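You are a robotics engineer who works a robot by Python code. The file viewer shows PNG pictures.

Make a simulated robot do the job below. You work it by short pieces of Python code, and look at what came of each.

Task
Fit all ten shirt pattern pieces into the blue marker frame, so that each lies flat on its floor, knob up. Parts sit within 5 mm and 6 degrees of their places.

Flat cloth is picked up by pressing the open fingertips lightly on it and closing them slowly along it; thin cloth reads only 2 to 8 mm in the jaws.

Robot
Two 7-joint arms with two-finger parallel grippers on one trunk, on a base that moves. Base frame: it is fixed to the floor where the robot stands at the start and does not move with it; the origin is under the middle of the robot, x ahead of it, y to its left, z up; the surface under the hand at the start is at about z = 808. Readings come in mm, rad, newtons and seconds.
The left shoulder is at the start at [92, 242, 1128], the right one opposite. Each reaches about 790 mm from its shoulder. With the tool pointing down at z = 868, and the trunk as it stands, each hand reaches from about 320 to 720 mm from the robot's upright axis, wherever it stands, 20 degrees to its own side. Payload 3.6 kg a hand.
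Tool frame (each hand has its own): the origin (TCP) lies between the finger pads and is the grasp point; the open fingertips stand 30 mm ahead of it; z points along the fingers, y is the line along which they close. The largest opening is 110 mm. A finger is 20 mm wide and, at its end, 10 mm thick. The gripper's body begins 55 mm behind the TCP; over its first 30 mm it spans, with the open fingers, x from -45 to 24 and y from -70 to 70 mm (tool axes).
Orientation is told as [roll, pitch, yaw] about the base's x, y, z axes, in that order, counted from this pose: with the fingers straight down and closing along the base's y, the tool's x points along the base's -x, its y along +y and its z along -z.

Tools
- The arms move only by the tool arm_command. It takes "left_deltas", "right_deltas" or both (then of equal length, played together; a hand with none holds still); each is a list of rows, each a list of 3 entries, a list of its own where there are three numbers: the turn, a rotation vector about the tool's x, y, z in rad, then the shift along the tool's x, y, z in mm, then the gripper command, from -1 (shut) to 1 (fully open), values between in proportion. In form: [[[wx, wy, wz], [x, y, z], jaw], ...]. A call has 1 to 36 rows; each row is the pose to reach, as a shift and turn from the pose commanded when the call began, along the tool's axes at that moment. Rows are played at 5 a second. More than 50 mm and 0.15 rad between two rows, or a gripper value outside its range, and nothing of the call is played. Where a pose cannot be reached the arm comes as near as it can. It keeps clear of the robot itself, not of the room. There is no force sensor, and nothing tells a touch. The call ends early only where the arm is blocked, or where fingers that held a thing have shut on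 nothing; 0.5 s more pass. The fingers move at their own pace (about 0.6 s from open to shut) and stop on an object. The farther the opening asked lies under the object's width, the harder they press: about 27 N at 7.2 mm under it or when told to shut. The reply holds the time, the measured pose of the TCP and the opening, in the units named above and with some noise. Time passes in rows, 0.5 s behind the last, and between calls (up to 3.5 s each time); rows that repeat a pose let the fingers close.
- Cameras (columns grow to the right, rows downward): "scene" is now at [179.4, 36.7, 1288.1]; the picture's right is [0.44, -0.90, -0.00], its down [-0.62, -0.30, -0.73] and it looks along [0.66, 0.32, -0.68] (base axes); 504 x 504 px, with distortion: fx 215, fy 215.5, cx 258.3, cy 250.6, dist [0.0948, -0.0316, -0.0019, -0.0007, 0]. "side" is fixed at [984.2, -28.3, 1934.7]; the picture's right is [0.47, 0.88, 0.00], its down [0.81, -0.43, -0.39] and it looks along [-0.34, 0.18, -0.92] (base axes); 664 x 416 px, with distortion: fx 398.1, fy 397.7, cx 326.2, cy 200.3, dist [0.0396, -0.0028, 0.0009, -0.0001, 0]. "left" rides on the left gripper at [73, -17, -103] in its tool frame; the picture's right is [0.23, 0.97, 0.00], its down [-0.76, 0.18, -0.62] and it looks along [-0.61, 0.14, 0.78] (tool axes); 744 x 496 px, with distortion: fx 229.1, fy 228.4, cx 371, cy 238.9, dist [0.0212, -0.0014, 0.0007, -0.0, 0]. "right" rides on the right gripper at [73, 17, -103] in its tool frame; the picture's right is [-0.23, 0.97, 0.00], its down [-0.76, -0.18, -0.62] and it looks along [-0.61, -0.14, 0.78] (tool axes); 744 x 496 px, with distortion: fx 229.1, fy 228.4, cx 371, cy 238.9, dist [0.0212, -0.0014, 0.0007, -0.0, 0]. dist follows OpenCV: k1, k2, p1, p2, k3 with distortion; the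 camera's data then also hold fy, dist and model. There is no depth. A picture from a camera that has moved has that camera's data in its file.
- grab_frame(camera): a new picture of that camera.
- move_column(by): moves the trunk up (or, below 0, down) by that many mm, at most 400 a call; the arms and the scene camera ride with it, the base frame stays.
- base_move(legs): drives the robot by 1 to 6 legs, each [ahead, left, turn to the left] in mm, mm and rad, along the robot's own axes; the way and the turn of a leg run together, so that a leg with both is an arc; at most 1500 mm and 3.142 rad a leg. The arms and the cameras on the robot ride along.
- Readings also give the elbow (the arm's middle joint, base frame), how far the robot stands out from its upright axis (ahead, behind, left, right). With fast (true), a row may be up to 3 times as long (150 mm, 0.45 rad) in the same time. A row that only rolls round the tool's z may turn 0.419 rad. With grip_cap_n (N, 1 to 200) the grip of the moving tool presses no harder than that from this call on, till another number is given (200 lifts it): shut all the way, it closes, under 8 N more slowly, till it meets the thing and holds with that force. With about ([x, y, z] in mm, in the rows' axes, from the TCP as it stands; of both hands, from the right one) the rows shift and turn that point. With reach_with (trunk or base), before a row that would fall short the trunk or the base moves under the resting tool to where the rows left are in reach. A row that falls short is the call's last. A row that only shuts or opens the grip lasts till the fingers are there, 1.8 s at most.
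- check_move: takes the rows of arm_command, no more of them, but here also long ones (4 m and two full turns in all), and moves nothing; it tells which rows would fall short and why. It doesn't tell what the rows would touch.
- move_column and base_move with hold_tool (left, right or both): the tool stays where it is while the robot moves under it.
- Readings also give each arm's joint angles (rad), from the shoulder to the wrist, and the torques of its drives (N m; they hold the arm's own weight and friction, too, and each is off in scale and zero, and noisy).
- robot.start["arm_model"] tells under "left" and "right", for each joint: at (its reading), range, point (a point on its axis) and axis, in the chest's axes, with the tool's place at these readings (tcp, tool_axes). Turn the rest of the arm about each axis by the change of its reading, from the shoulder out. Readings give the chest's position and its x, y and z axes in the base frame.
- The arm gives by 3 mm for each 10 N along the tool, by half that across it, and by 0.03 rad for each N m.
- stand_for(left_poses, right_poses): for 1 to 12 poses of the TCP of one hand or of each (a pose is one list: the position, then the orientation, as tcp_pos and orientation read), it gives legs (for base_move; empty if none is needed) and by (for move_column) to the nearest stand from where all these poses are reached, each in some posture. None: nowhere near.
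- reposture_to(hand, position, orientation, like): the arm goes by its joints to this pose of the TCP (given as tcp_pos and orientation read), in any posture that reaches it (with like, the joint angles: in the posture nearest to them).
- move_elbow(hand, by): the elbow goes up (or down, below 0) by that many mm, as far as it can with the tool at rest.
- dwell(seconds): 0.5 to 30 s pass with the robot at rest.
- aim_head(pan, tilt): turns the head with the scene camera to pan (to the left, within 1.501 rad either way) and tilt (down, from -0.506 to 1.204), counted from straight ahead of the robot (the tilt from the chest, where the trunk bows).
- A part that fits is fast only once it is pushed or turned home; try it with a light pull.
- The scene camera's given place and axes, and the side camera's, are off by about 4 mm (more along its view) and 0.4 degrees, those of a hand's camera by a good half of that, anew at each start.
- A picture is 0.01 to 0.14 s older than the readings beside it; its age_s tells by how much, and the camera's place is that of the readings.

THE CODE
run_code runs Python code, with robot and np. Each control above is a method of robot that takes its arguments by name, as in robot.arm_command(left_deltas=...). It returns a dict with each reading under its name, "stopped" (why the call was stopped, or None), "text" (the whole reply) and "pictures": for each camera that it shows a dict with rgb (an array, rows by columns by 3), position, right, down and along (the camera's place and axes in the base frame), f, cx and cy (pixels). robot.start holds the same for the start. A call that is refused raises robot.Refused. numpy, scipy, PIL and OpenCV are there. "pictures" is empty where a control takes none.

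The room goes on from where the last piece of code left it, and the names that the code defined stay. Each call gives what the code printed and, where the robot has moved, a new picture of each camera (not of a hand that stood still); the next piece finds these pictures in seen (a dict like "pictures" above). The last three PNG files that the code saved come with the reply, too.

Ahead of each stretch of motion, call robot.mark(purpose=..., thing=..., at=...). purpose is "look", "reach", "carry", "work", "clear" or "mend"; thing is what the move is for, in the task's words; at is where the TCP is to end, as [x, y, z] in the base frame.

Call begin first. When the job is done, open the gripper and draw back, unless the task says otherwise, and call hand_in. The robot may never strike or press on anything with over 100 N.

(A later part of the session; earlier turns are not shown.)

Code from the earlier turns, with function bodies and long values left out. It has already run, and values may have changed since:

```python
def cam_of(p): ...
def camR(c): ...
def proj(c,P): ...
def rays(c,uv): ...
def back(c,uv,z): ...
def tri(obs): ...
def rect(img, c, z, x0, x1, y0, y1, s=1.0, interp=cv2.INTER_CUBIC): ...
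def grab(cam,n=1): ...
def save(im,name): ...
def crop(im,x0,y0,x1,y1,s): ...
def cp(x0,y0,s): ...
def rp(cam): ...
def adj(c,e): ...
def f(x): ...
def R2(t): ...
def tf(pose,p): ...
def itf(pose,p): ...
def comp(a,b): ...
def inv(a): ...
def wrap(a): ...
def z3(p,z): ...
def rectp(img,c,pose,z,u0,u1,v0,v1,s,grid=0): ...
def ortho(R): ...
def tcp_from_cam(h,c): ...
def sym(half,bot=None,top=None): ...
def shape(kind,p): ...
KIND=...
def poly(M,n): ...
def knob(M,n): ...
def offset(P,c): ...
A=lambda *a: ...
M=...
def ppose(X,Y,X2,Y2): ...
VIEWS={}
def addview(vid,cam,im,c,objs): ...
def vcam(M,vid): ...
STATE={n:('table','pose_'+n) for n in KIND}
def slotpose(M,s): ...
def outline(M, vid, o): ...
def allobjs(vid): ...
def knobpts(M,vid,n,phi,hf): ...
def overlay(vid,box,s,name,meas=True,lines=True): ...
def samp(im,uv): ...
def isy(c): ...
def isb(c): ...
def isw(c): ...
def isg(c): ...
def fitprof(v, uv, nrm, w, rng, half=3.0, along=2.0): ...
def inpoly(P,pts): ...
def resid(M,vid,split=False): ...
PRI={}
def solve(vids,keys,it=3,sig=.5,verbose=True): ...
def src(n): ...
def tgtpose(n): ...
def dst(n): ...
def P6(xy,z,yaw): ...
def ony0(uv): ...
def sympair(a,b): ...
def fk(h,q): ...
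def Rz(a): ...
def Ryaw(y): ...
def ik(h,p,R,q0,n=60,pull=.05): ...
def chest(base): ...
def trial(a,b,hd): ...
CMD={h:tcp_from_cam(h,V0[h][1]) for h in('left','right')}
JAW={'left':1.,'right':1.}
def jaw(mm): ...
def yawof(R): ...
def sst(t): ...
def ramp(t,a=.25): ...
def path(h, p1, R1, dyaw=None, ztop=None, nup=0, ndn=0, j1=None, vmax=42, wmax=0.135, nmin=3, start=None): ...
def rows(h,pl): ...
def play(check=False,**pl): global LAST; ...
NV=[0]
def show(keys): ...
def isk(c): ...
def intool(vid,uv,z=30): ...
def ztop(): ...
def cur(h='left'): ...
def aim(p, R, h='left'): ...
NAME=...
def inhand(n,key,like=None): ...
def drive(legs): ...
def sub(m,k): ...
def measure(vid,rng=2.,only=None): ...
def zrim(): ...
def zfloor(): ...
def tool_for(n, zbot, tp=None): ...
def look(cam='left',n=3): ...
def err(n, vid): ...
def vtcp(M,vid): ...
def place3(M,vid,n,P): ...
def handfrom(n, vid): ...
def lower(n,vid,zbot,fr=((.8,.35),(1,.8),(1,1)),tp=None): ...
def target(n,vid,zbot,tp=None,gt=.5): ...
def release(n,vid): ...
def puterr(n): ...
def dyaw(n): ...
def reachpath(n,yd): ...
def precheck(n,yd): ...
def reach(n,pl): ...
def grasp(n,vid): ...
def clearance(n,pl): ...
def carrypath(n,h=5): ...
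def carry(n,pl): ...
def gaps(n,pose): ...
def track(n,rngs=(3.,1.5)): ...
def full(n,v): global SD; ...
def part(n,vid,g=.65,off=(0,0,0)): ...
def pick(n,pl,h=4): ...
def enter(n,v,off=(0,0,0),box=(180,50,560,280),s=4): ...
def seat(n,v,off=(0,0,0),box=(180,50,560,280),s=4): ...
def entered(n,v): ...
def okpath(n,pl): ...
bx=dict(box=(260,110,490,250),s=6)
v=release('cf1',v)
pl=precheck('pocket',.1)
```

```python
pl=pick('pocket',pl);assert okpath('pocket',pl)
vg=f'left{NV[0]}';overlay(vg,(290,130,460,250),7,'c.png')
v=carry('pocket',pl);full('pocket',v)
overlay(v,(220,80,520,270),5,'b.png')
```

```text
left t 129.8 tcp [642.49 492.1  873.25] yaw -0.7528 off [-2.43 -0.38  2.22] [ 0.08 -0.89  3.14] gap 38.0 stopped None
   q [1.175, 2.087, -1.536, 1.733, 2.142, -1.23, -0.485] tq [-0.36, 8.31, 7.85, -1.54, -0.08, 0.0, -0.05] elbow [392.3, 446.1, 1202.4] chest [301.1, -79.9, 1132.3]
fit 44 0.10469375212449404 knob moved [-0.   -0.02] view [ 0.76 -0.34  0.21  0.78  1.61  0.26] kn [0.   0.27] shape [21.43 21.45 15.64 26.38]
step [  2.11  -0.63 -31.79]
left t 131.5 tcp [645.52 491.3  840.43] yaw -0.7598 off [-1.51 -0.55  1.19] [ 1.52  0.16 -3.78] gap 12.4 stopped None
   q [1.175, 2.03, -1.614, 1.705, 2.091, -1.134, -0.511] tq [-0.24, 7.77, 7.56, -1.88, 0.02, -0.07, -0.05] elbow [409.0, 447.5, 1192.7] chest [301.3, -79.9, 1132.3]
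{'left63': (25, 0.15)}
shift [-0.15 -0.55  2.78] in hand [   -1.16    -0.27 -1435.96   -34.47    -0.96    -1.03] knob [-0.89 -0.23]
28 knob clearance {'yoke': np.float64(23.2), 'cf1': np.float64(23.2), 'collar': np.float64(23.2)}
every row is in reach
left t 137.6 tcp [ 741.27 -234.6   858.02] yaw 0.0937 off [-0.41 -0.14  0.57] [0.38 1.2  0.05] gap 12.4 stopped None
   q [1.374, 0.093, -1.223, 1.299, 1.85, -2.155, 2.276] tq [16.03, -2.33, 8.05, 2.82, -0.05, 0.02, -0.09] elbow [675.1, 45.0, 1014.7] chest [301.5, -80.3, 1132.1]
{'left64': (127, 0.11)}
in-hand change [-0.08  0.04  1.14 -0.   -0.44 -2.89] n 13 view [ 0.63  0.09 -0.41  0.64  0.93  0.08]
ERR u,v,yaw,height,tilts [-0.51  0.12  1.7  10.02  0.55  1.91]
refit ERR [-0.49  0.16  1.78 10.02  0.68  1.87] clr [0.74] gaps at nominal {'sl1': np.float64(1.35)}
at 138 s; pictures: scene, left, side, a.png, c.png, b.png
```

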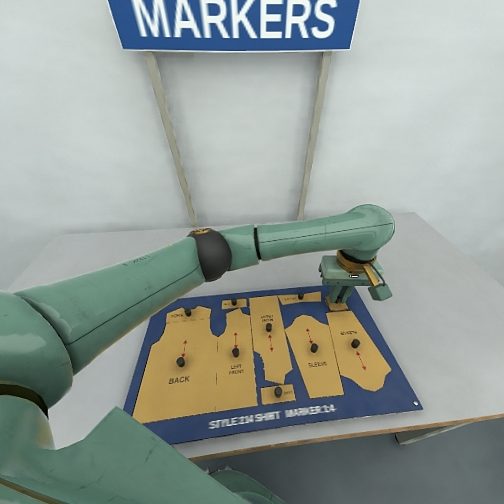

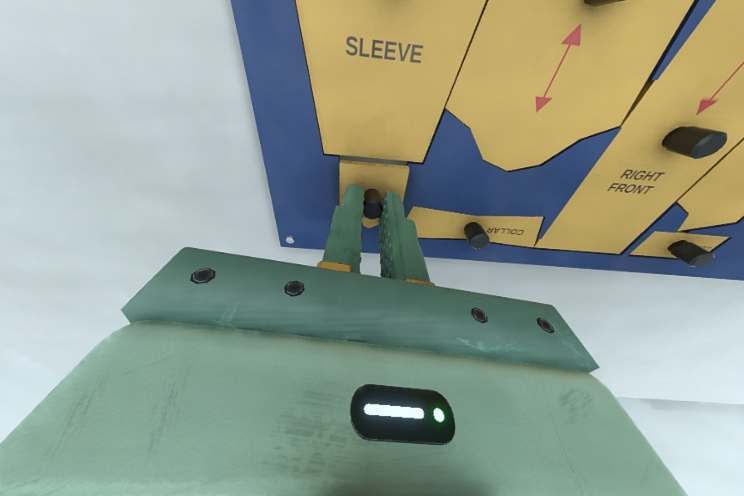

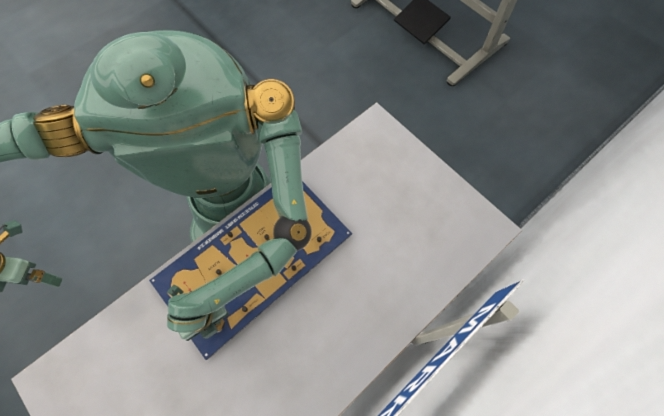

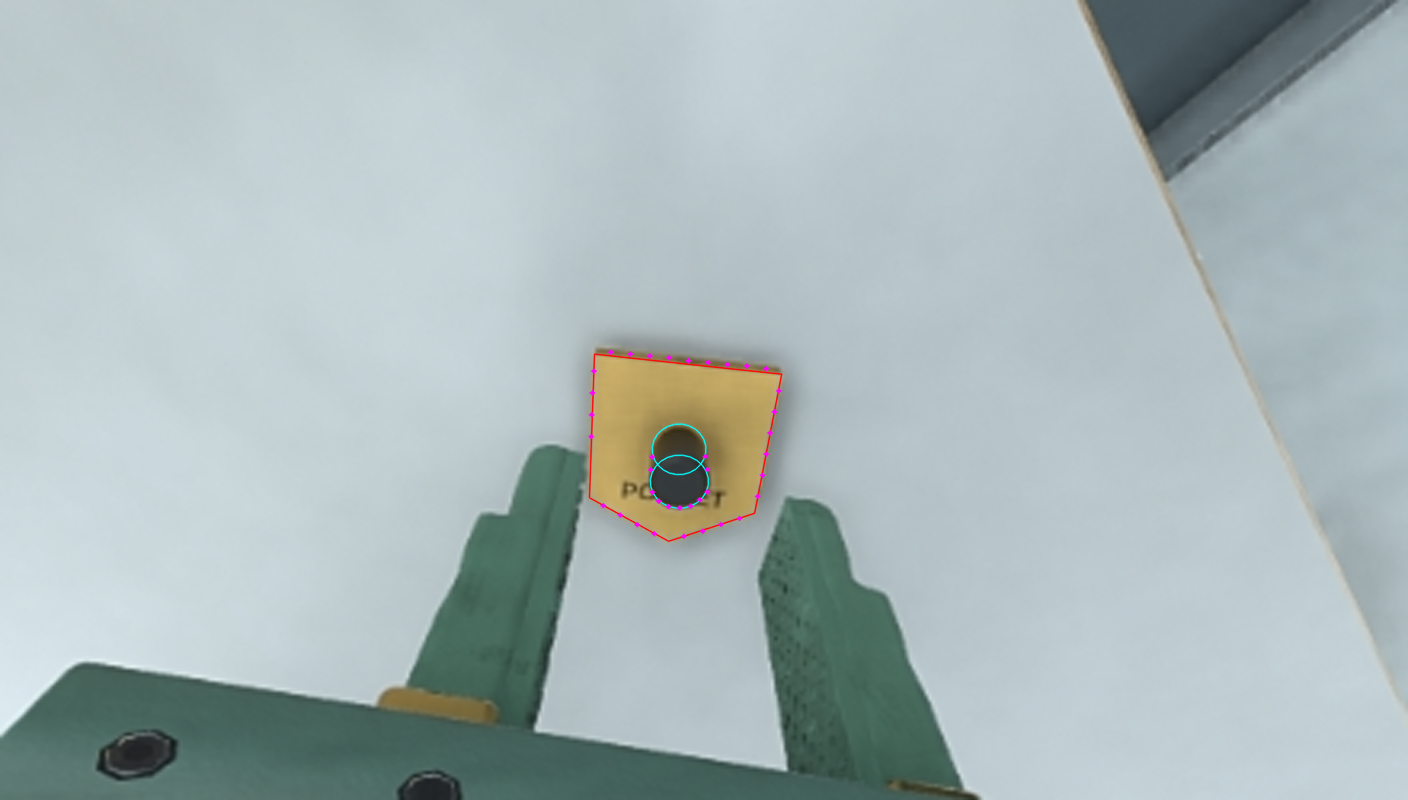

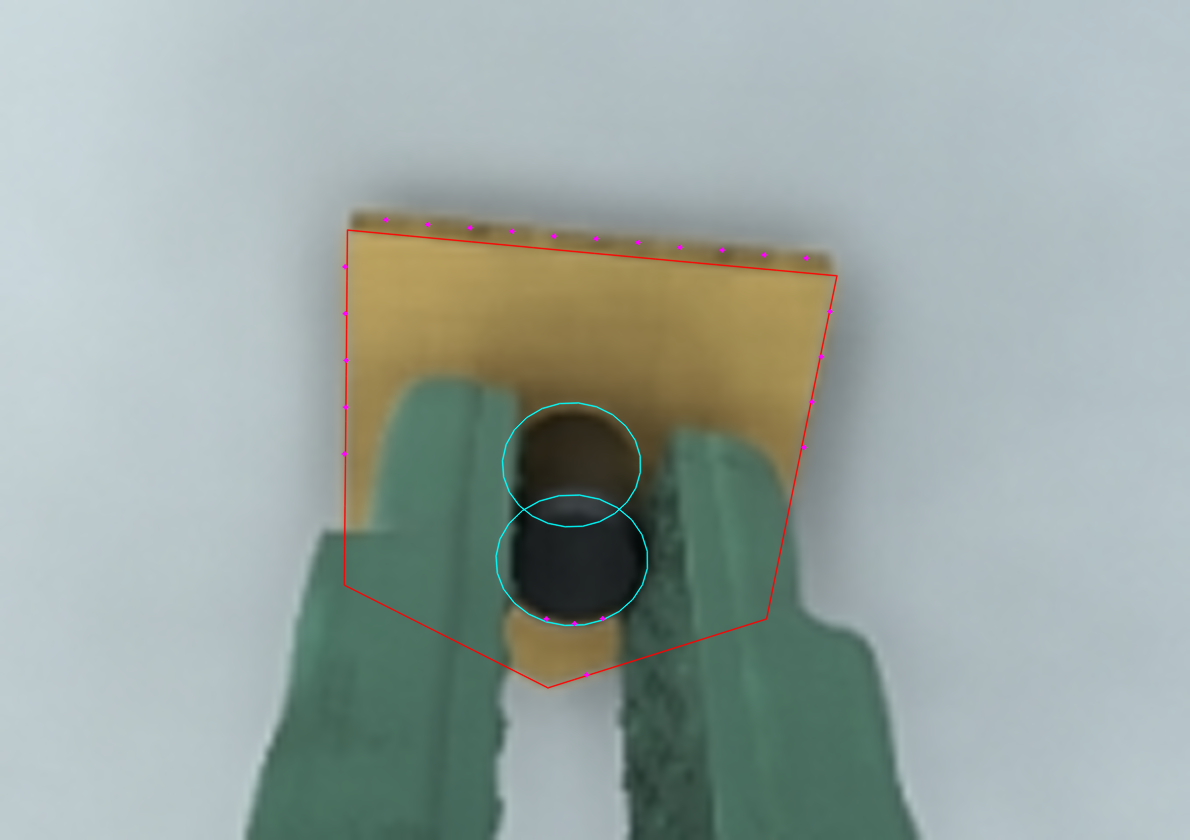

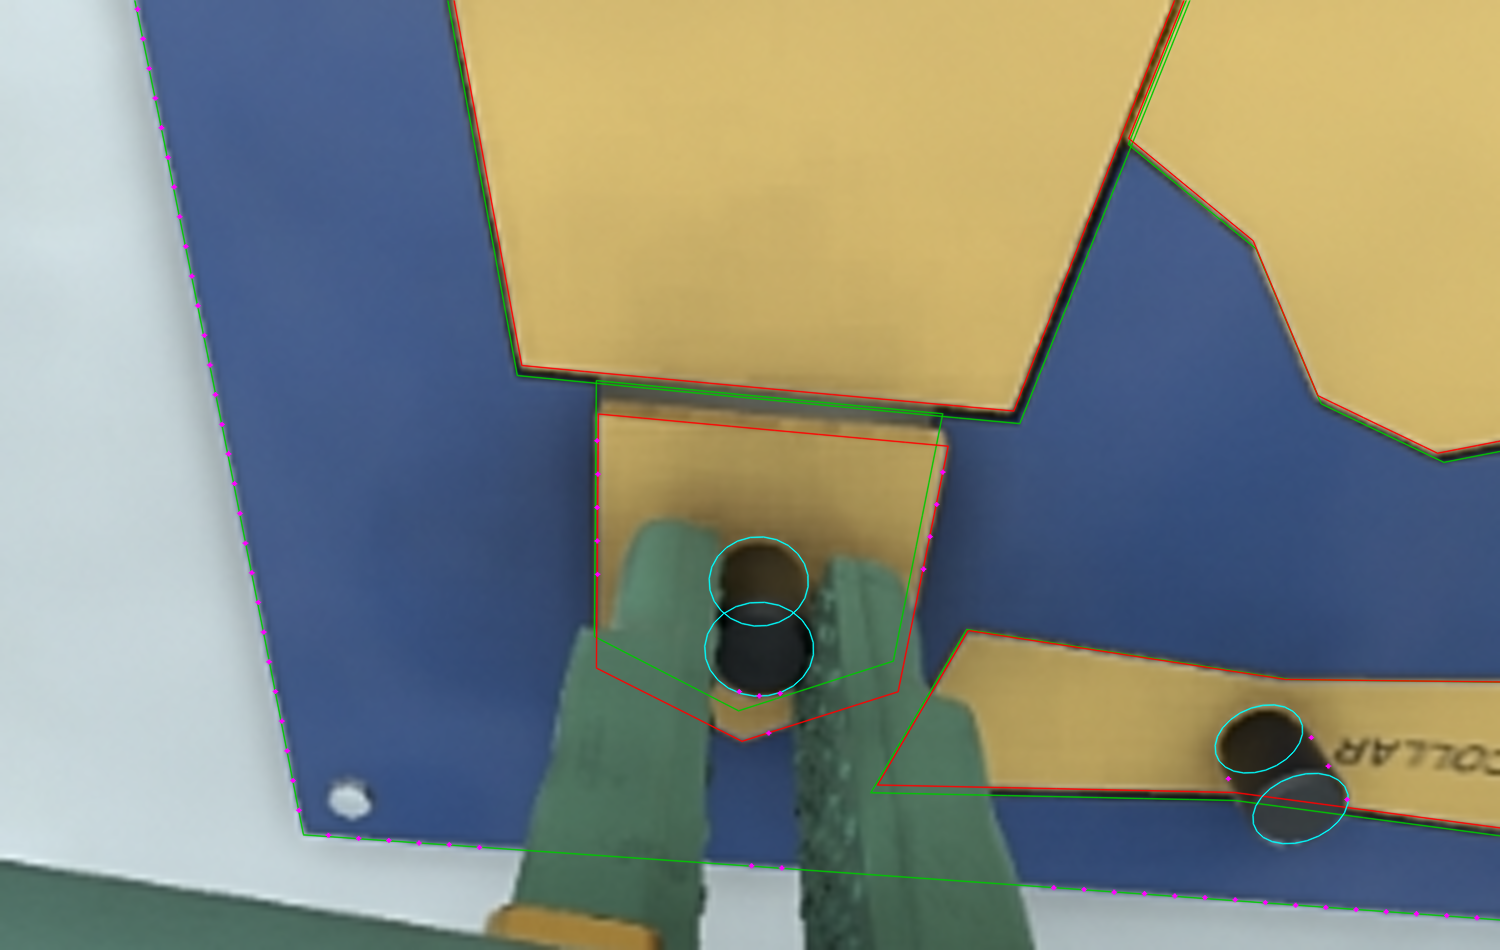

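```python
v=enter('pocket',v,off=(0,-.25,0),**bx)
if entered('pocket',v): v=seat('pocket',v,off=(0,-.2,0),**bx)
```

```text
step [-0.15 -0.38 -6.69] [ 0.12  0.99 -1.43]
left t 139.1 tcp [ 739.6  -235.33  853.2 ] yaw 0.0921 off [-1.91 -0.49  2.43] [-0.85  0.21 -0.14] gap 12.4 stopped None
   q [1.363, 0.089, -1.225, 1.293, 1.833, -2.143, 2.265] tq [16.54, -2.38, 7.64, 2.99, 0.09, -0.08, -0.05] elbow [674.1, 44.7, 1013.4] chest [301.4, -80.3, 1132.1]
{'left65': (126, 0.11)}
in-hand change [-0.08  0.01  1.28 -0.01 -0.94 -1.68] n 13 view [ 0.31  0.29  0.53  0.05  0.91 -0.47]
ERR u,v,yaw,height,tilts [ 0.15 -0.83  0.57  4.61  2.27  1.01]
highest underside corner 4.68
step [ 0.31  0.11 -5.31] [ 0.99  0.75 -0.46]
left t 139.8 tcp [ 739.96 -235.17  849.22] yaw 0.0932 off [-1.87 -0.45  3.77] [-2.03 -2.33  1.43] gap 12.4 stopped None
   q [1.354, 0.089, -1.225, 1.288, 1.819, -2.135, 2.255] tq [14.42, -2.4, 6.7, 2.8, 0.15, 0.15, -0.08] elbow [669.3, 44.7, 1009.6] chest [301.1, -80.1, 1132.2]
{'left66': (127, 0.09)}
in-hand change [-0.07  0.07  0.96 -0.08 -3.02 -2.25] n 13 view [ 0.67 -0.03  0.66  0.71  0.76  1.15]
ERR u,v,yaw,height,tilts [-0.31 -0.66 -0.    0.22  4.18  2.24]
at 140 s; pictures: scene, left, side, a.png
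```

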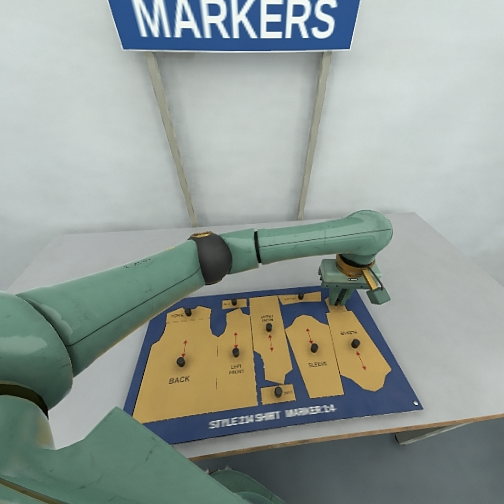

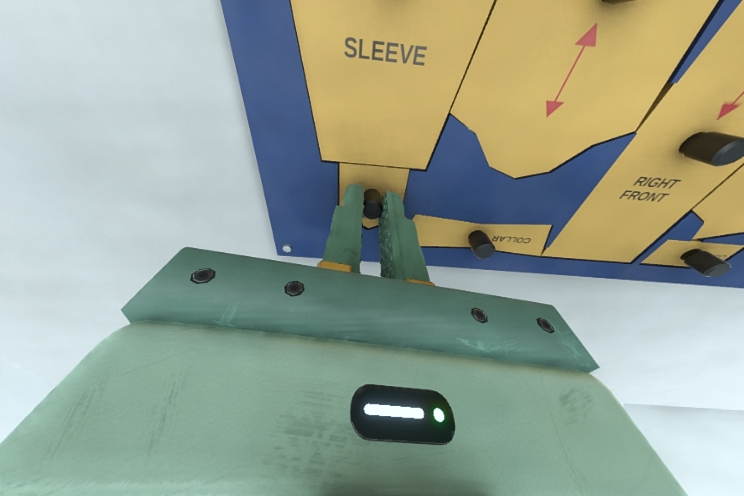

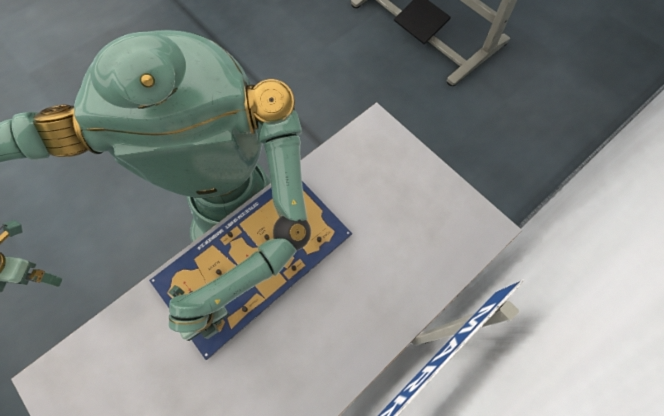

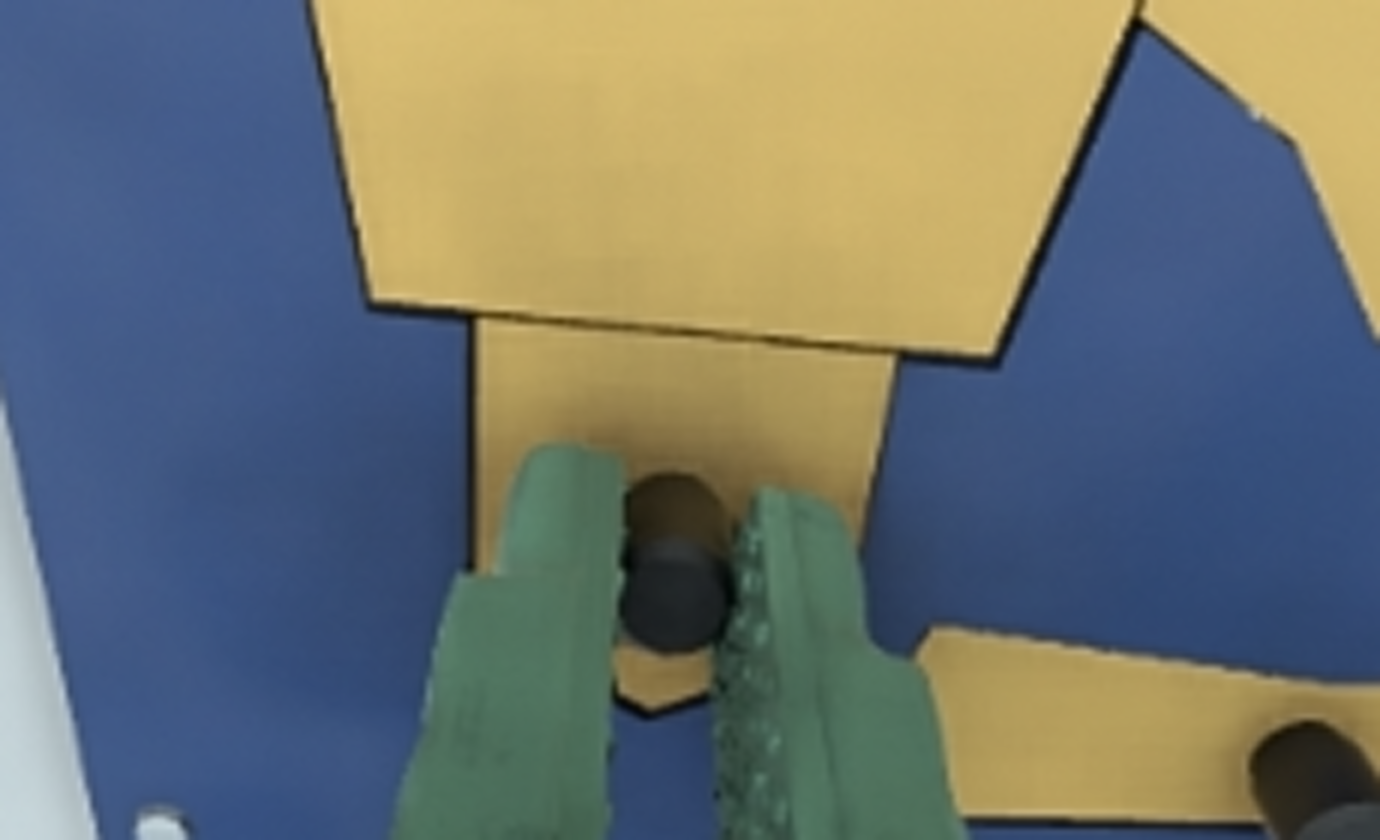

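```python
W=place3(M,v,'pocket',A([0,0,0],[1,0,0]));p0,R0=CMD['left'];j=jaw(38);pe=A(700,130,1000)
jj=JAW['left'];JAW['left']=j;tail=path('left',pe,R0,j1=1.,start=(p0+A(0,0,45),R0));JAW['left']=jj
tail=[(A(p[0],p[1],p0[2]+45+(pe[2]-p0[2]-45)*np.sin(np.pi/2*min(1,(i+1)/8))),R,g) for i,(p,R,g) in enumerate(tail)]
pl=[(p0,R0,j)]+[(p0+A(0,0,z),R0,j) for z in(9,27,45)]+tail
assert play(check=True,left=pl)['text'].startswith('every')
robot.mark(purpose='clear',thing=NAME['pocket'],at=[*map(float,pe)])
r=play(left=pl)
k='put_pocket';M[k]=A(W[0,0],W[0,1],np.arctan2(*(W[1]-W[0])[[1,0]]),0,0,0);PRI[k]=(M[k].copy(),A(1,1,.02,.05,.0005,.0005));STATE['pocket']=('frame',k)
fin=[look(c,4) for c in('left','right','scene','side')]
for rng in(3.,1.5):
    for x in fin: measure(x,rng)
    solve(fin,['v_'+x for x in fin],3)
SD=solve(list(VIEWS),list(M),2,verbose=False)
for n in KIND: puterr(n)
zz=zfloor()+M['th'][0]
save(np.vstack([rectp(VIEWS[x]['im'],vcam(M,x),M['frame'],zz,-275,275,-150,150,2.6) for x in fin[2:]]),'a.png')
overlay(fin[0],(0,0,480,260),3.4,'b.png',meas=False,lines=False);overlay(fin[2],(110,260,440,460),5,'c.png',meas=False)
```

```text
every row is in reach
left t 143.8 tcp [ 697.64  130.52 1001.92] yaw 0.0898 off [-2.36  0.52  1.92] [-6.54 -2.32 -1.93] gap 108.6 stopped None
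   q [1.613, 1.344, -1.147, 2.276, 2.527, -2.25, 2.175] tq [8.08, 0.71, 7.52, -1.26, 0.17, -0.1, -0.03] elbow [588.2, 391.1, 1121.7] chest [301.4, -80.1, 1132.2]
{'left67': (128, 0.11), 'right68': (8, 0.07), 'scene69': (70, 0.05), 'side70': (20, 0.06)}
{'left67': (130, 0.05), 'right68': (5, 0.06), 'scene69': (71, 0.07), 'side70': (27, 0.03)}
PUT back [ 0.45  0.14 -2.21]
PUT yoke [-0.55 -0.3  -1.14]
PUT lf [ 0.06 -0.55 -1.19]
PUT rf [ 0.9  -0.34  1.42]
PUT sl1 [ 0.53 -0.3   3.79]
PUT sl2 [ 0.55  0.05 -1.41]
PUT cf1 [ 0.35 -0.8   1.69]
PUT cf2 [0.42 0.08 4.27]
PUT collar [-0.06 -0.05  0.54]
PUT pocket [-0.38 -0.64  0.08]
at 144 s; pictures: scene, left, side, a.png, b.png, c.png
```

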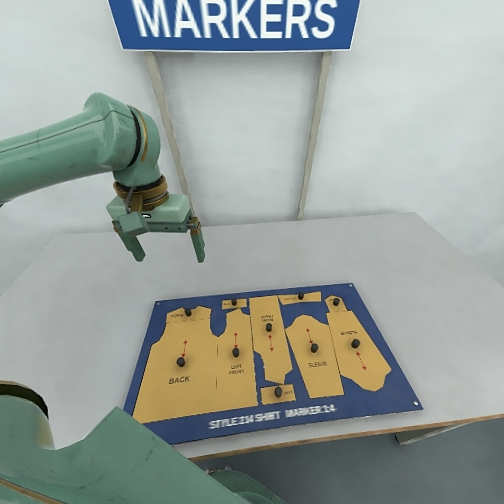

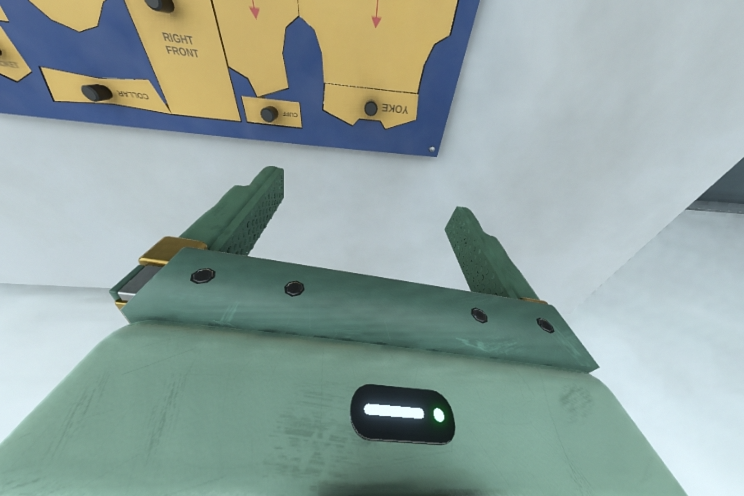

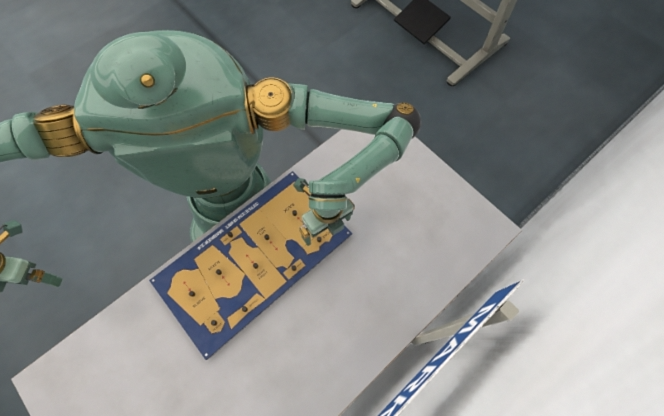

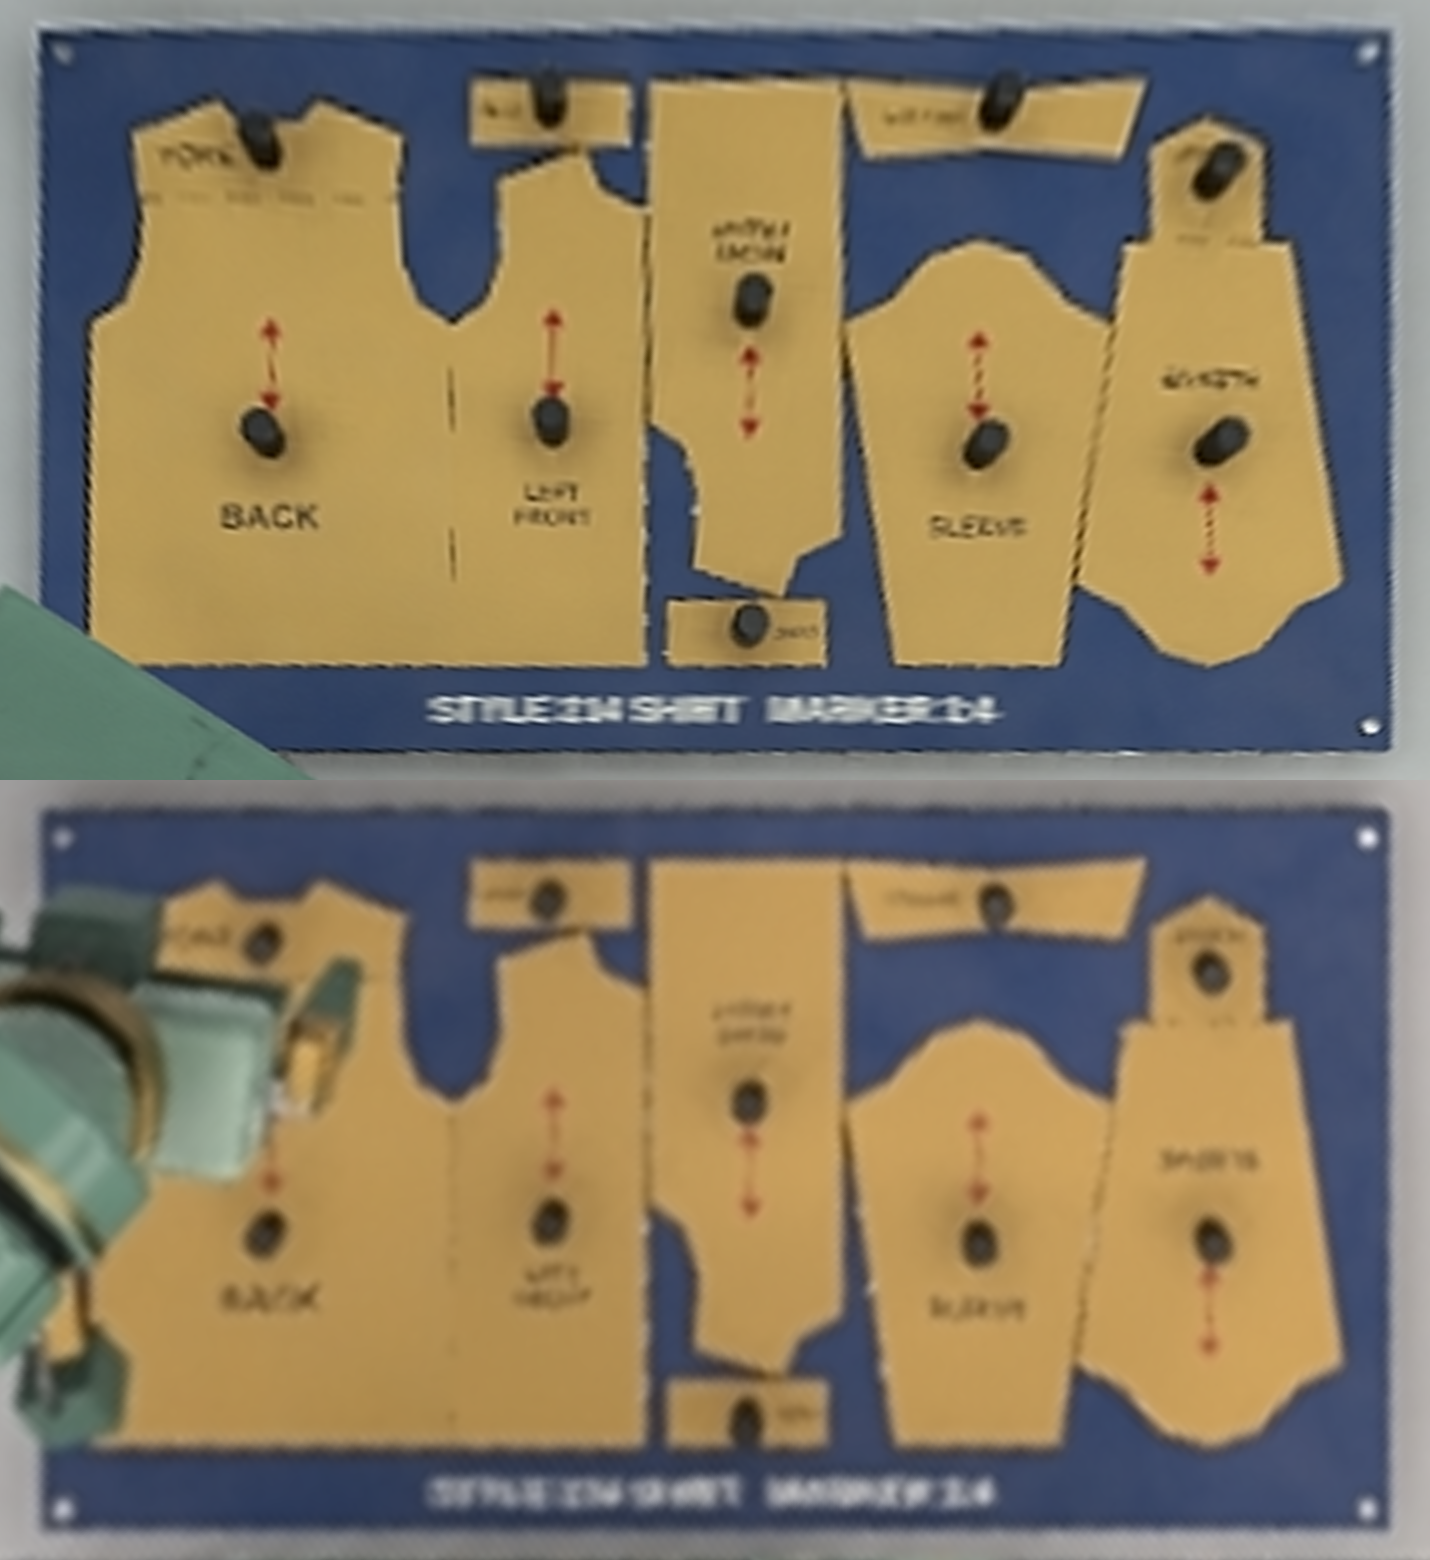

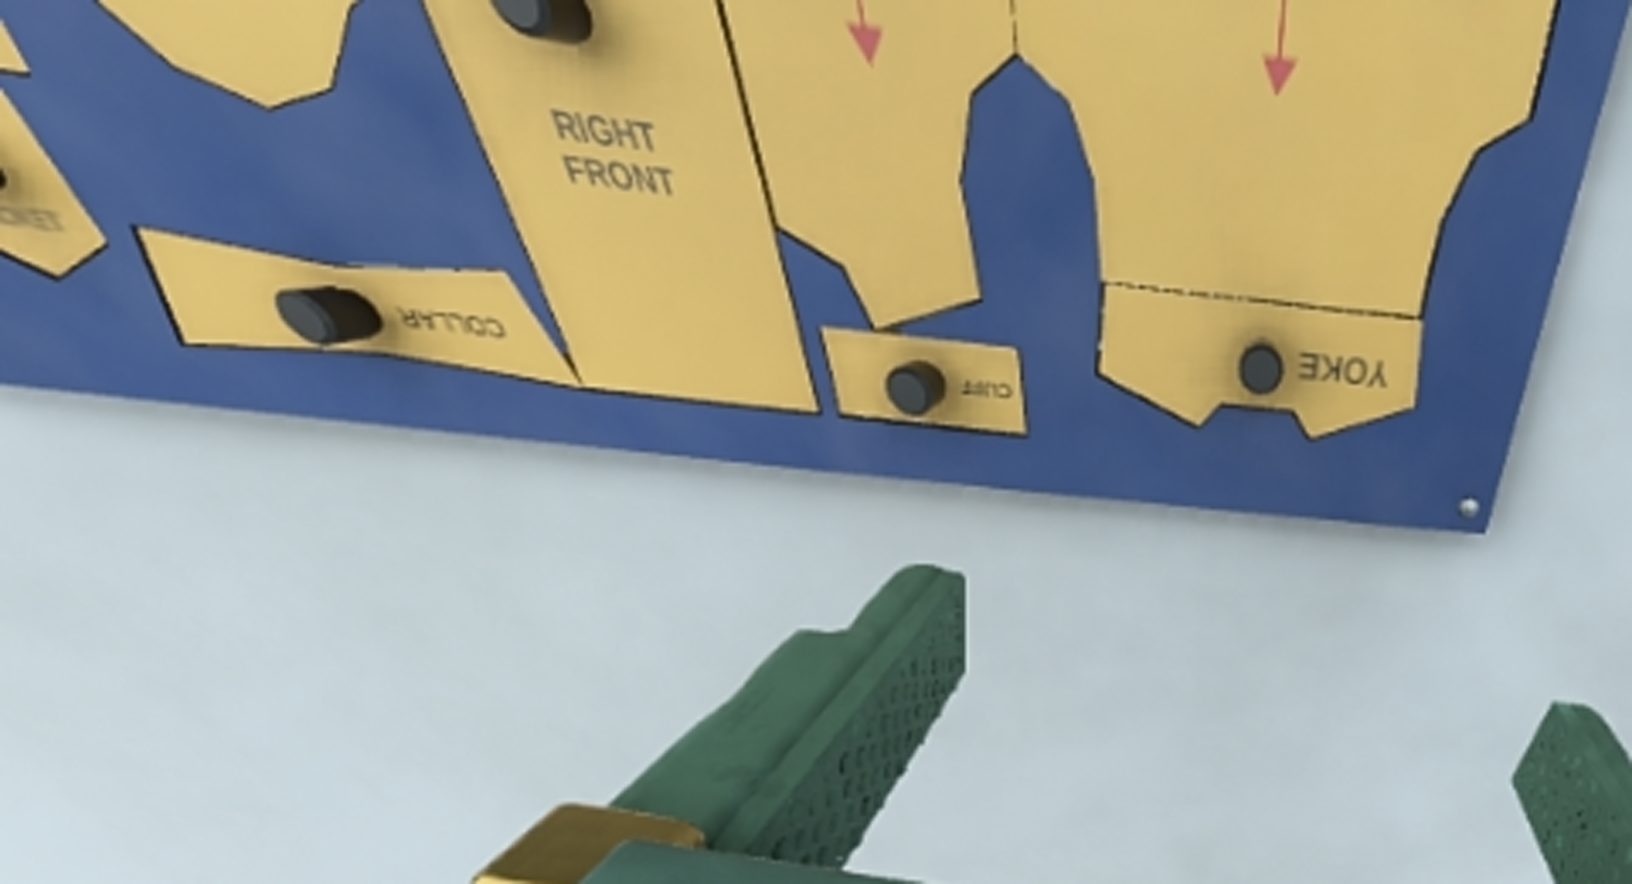

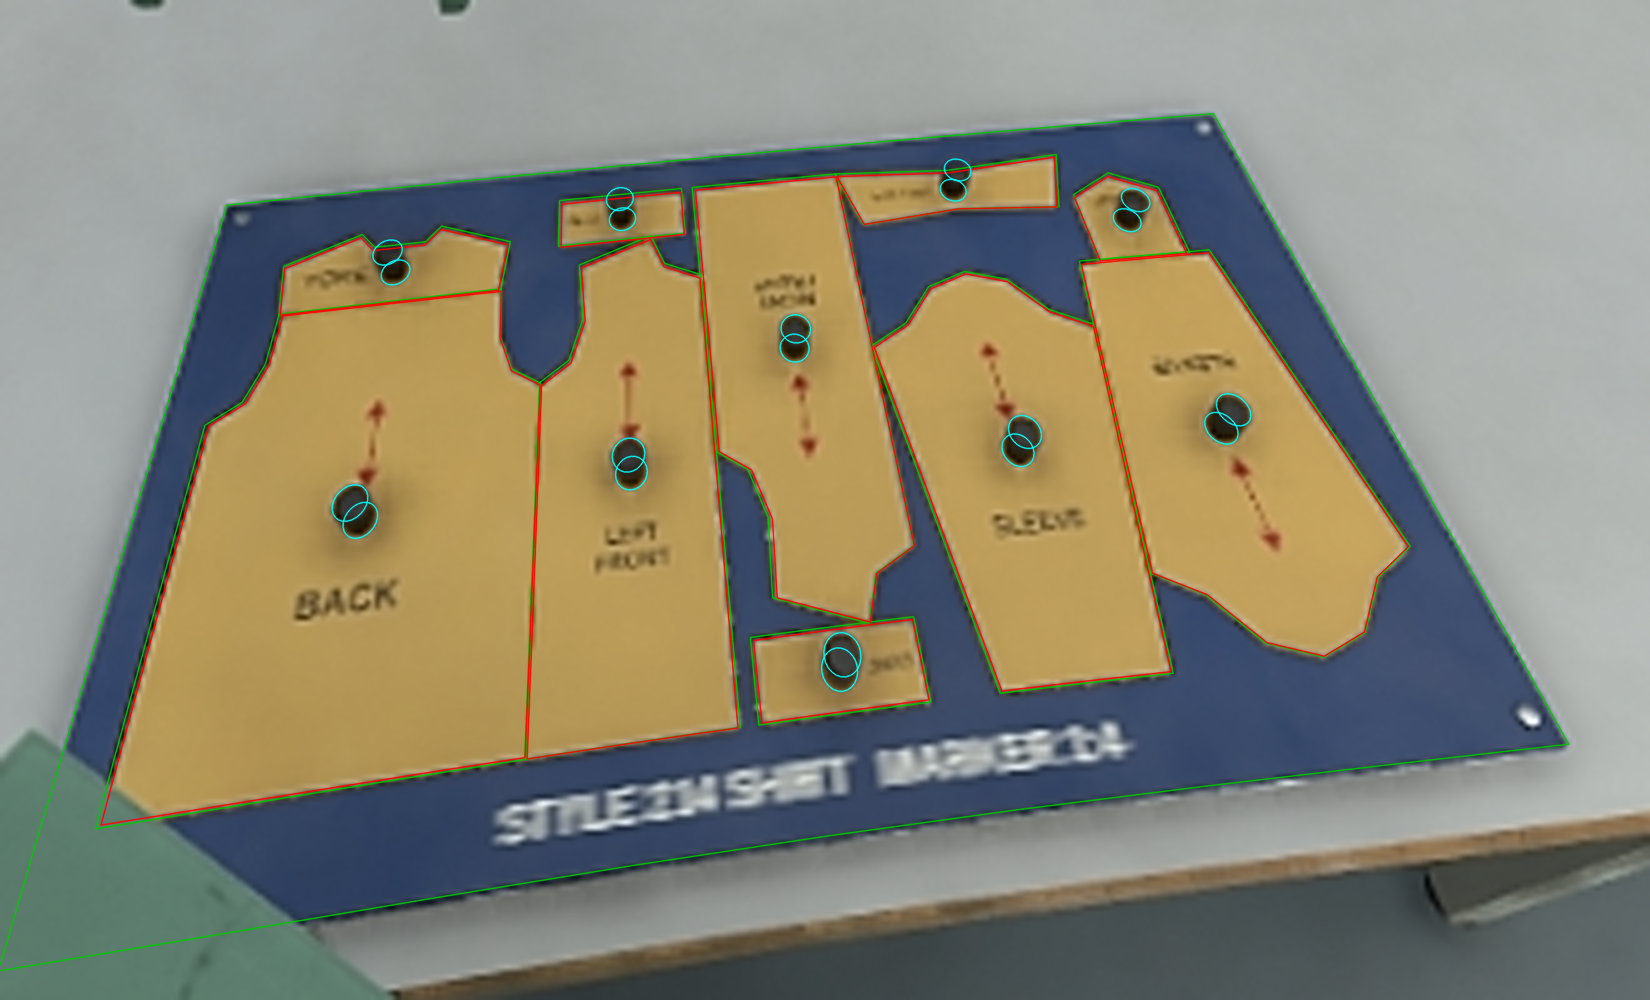

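Request:
hand_in()

```text
Handed in.
```

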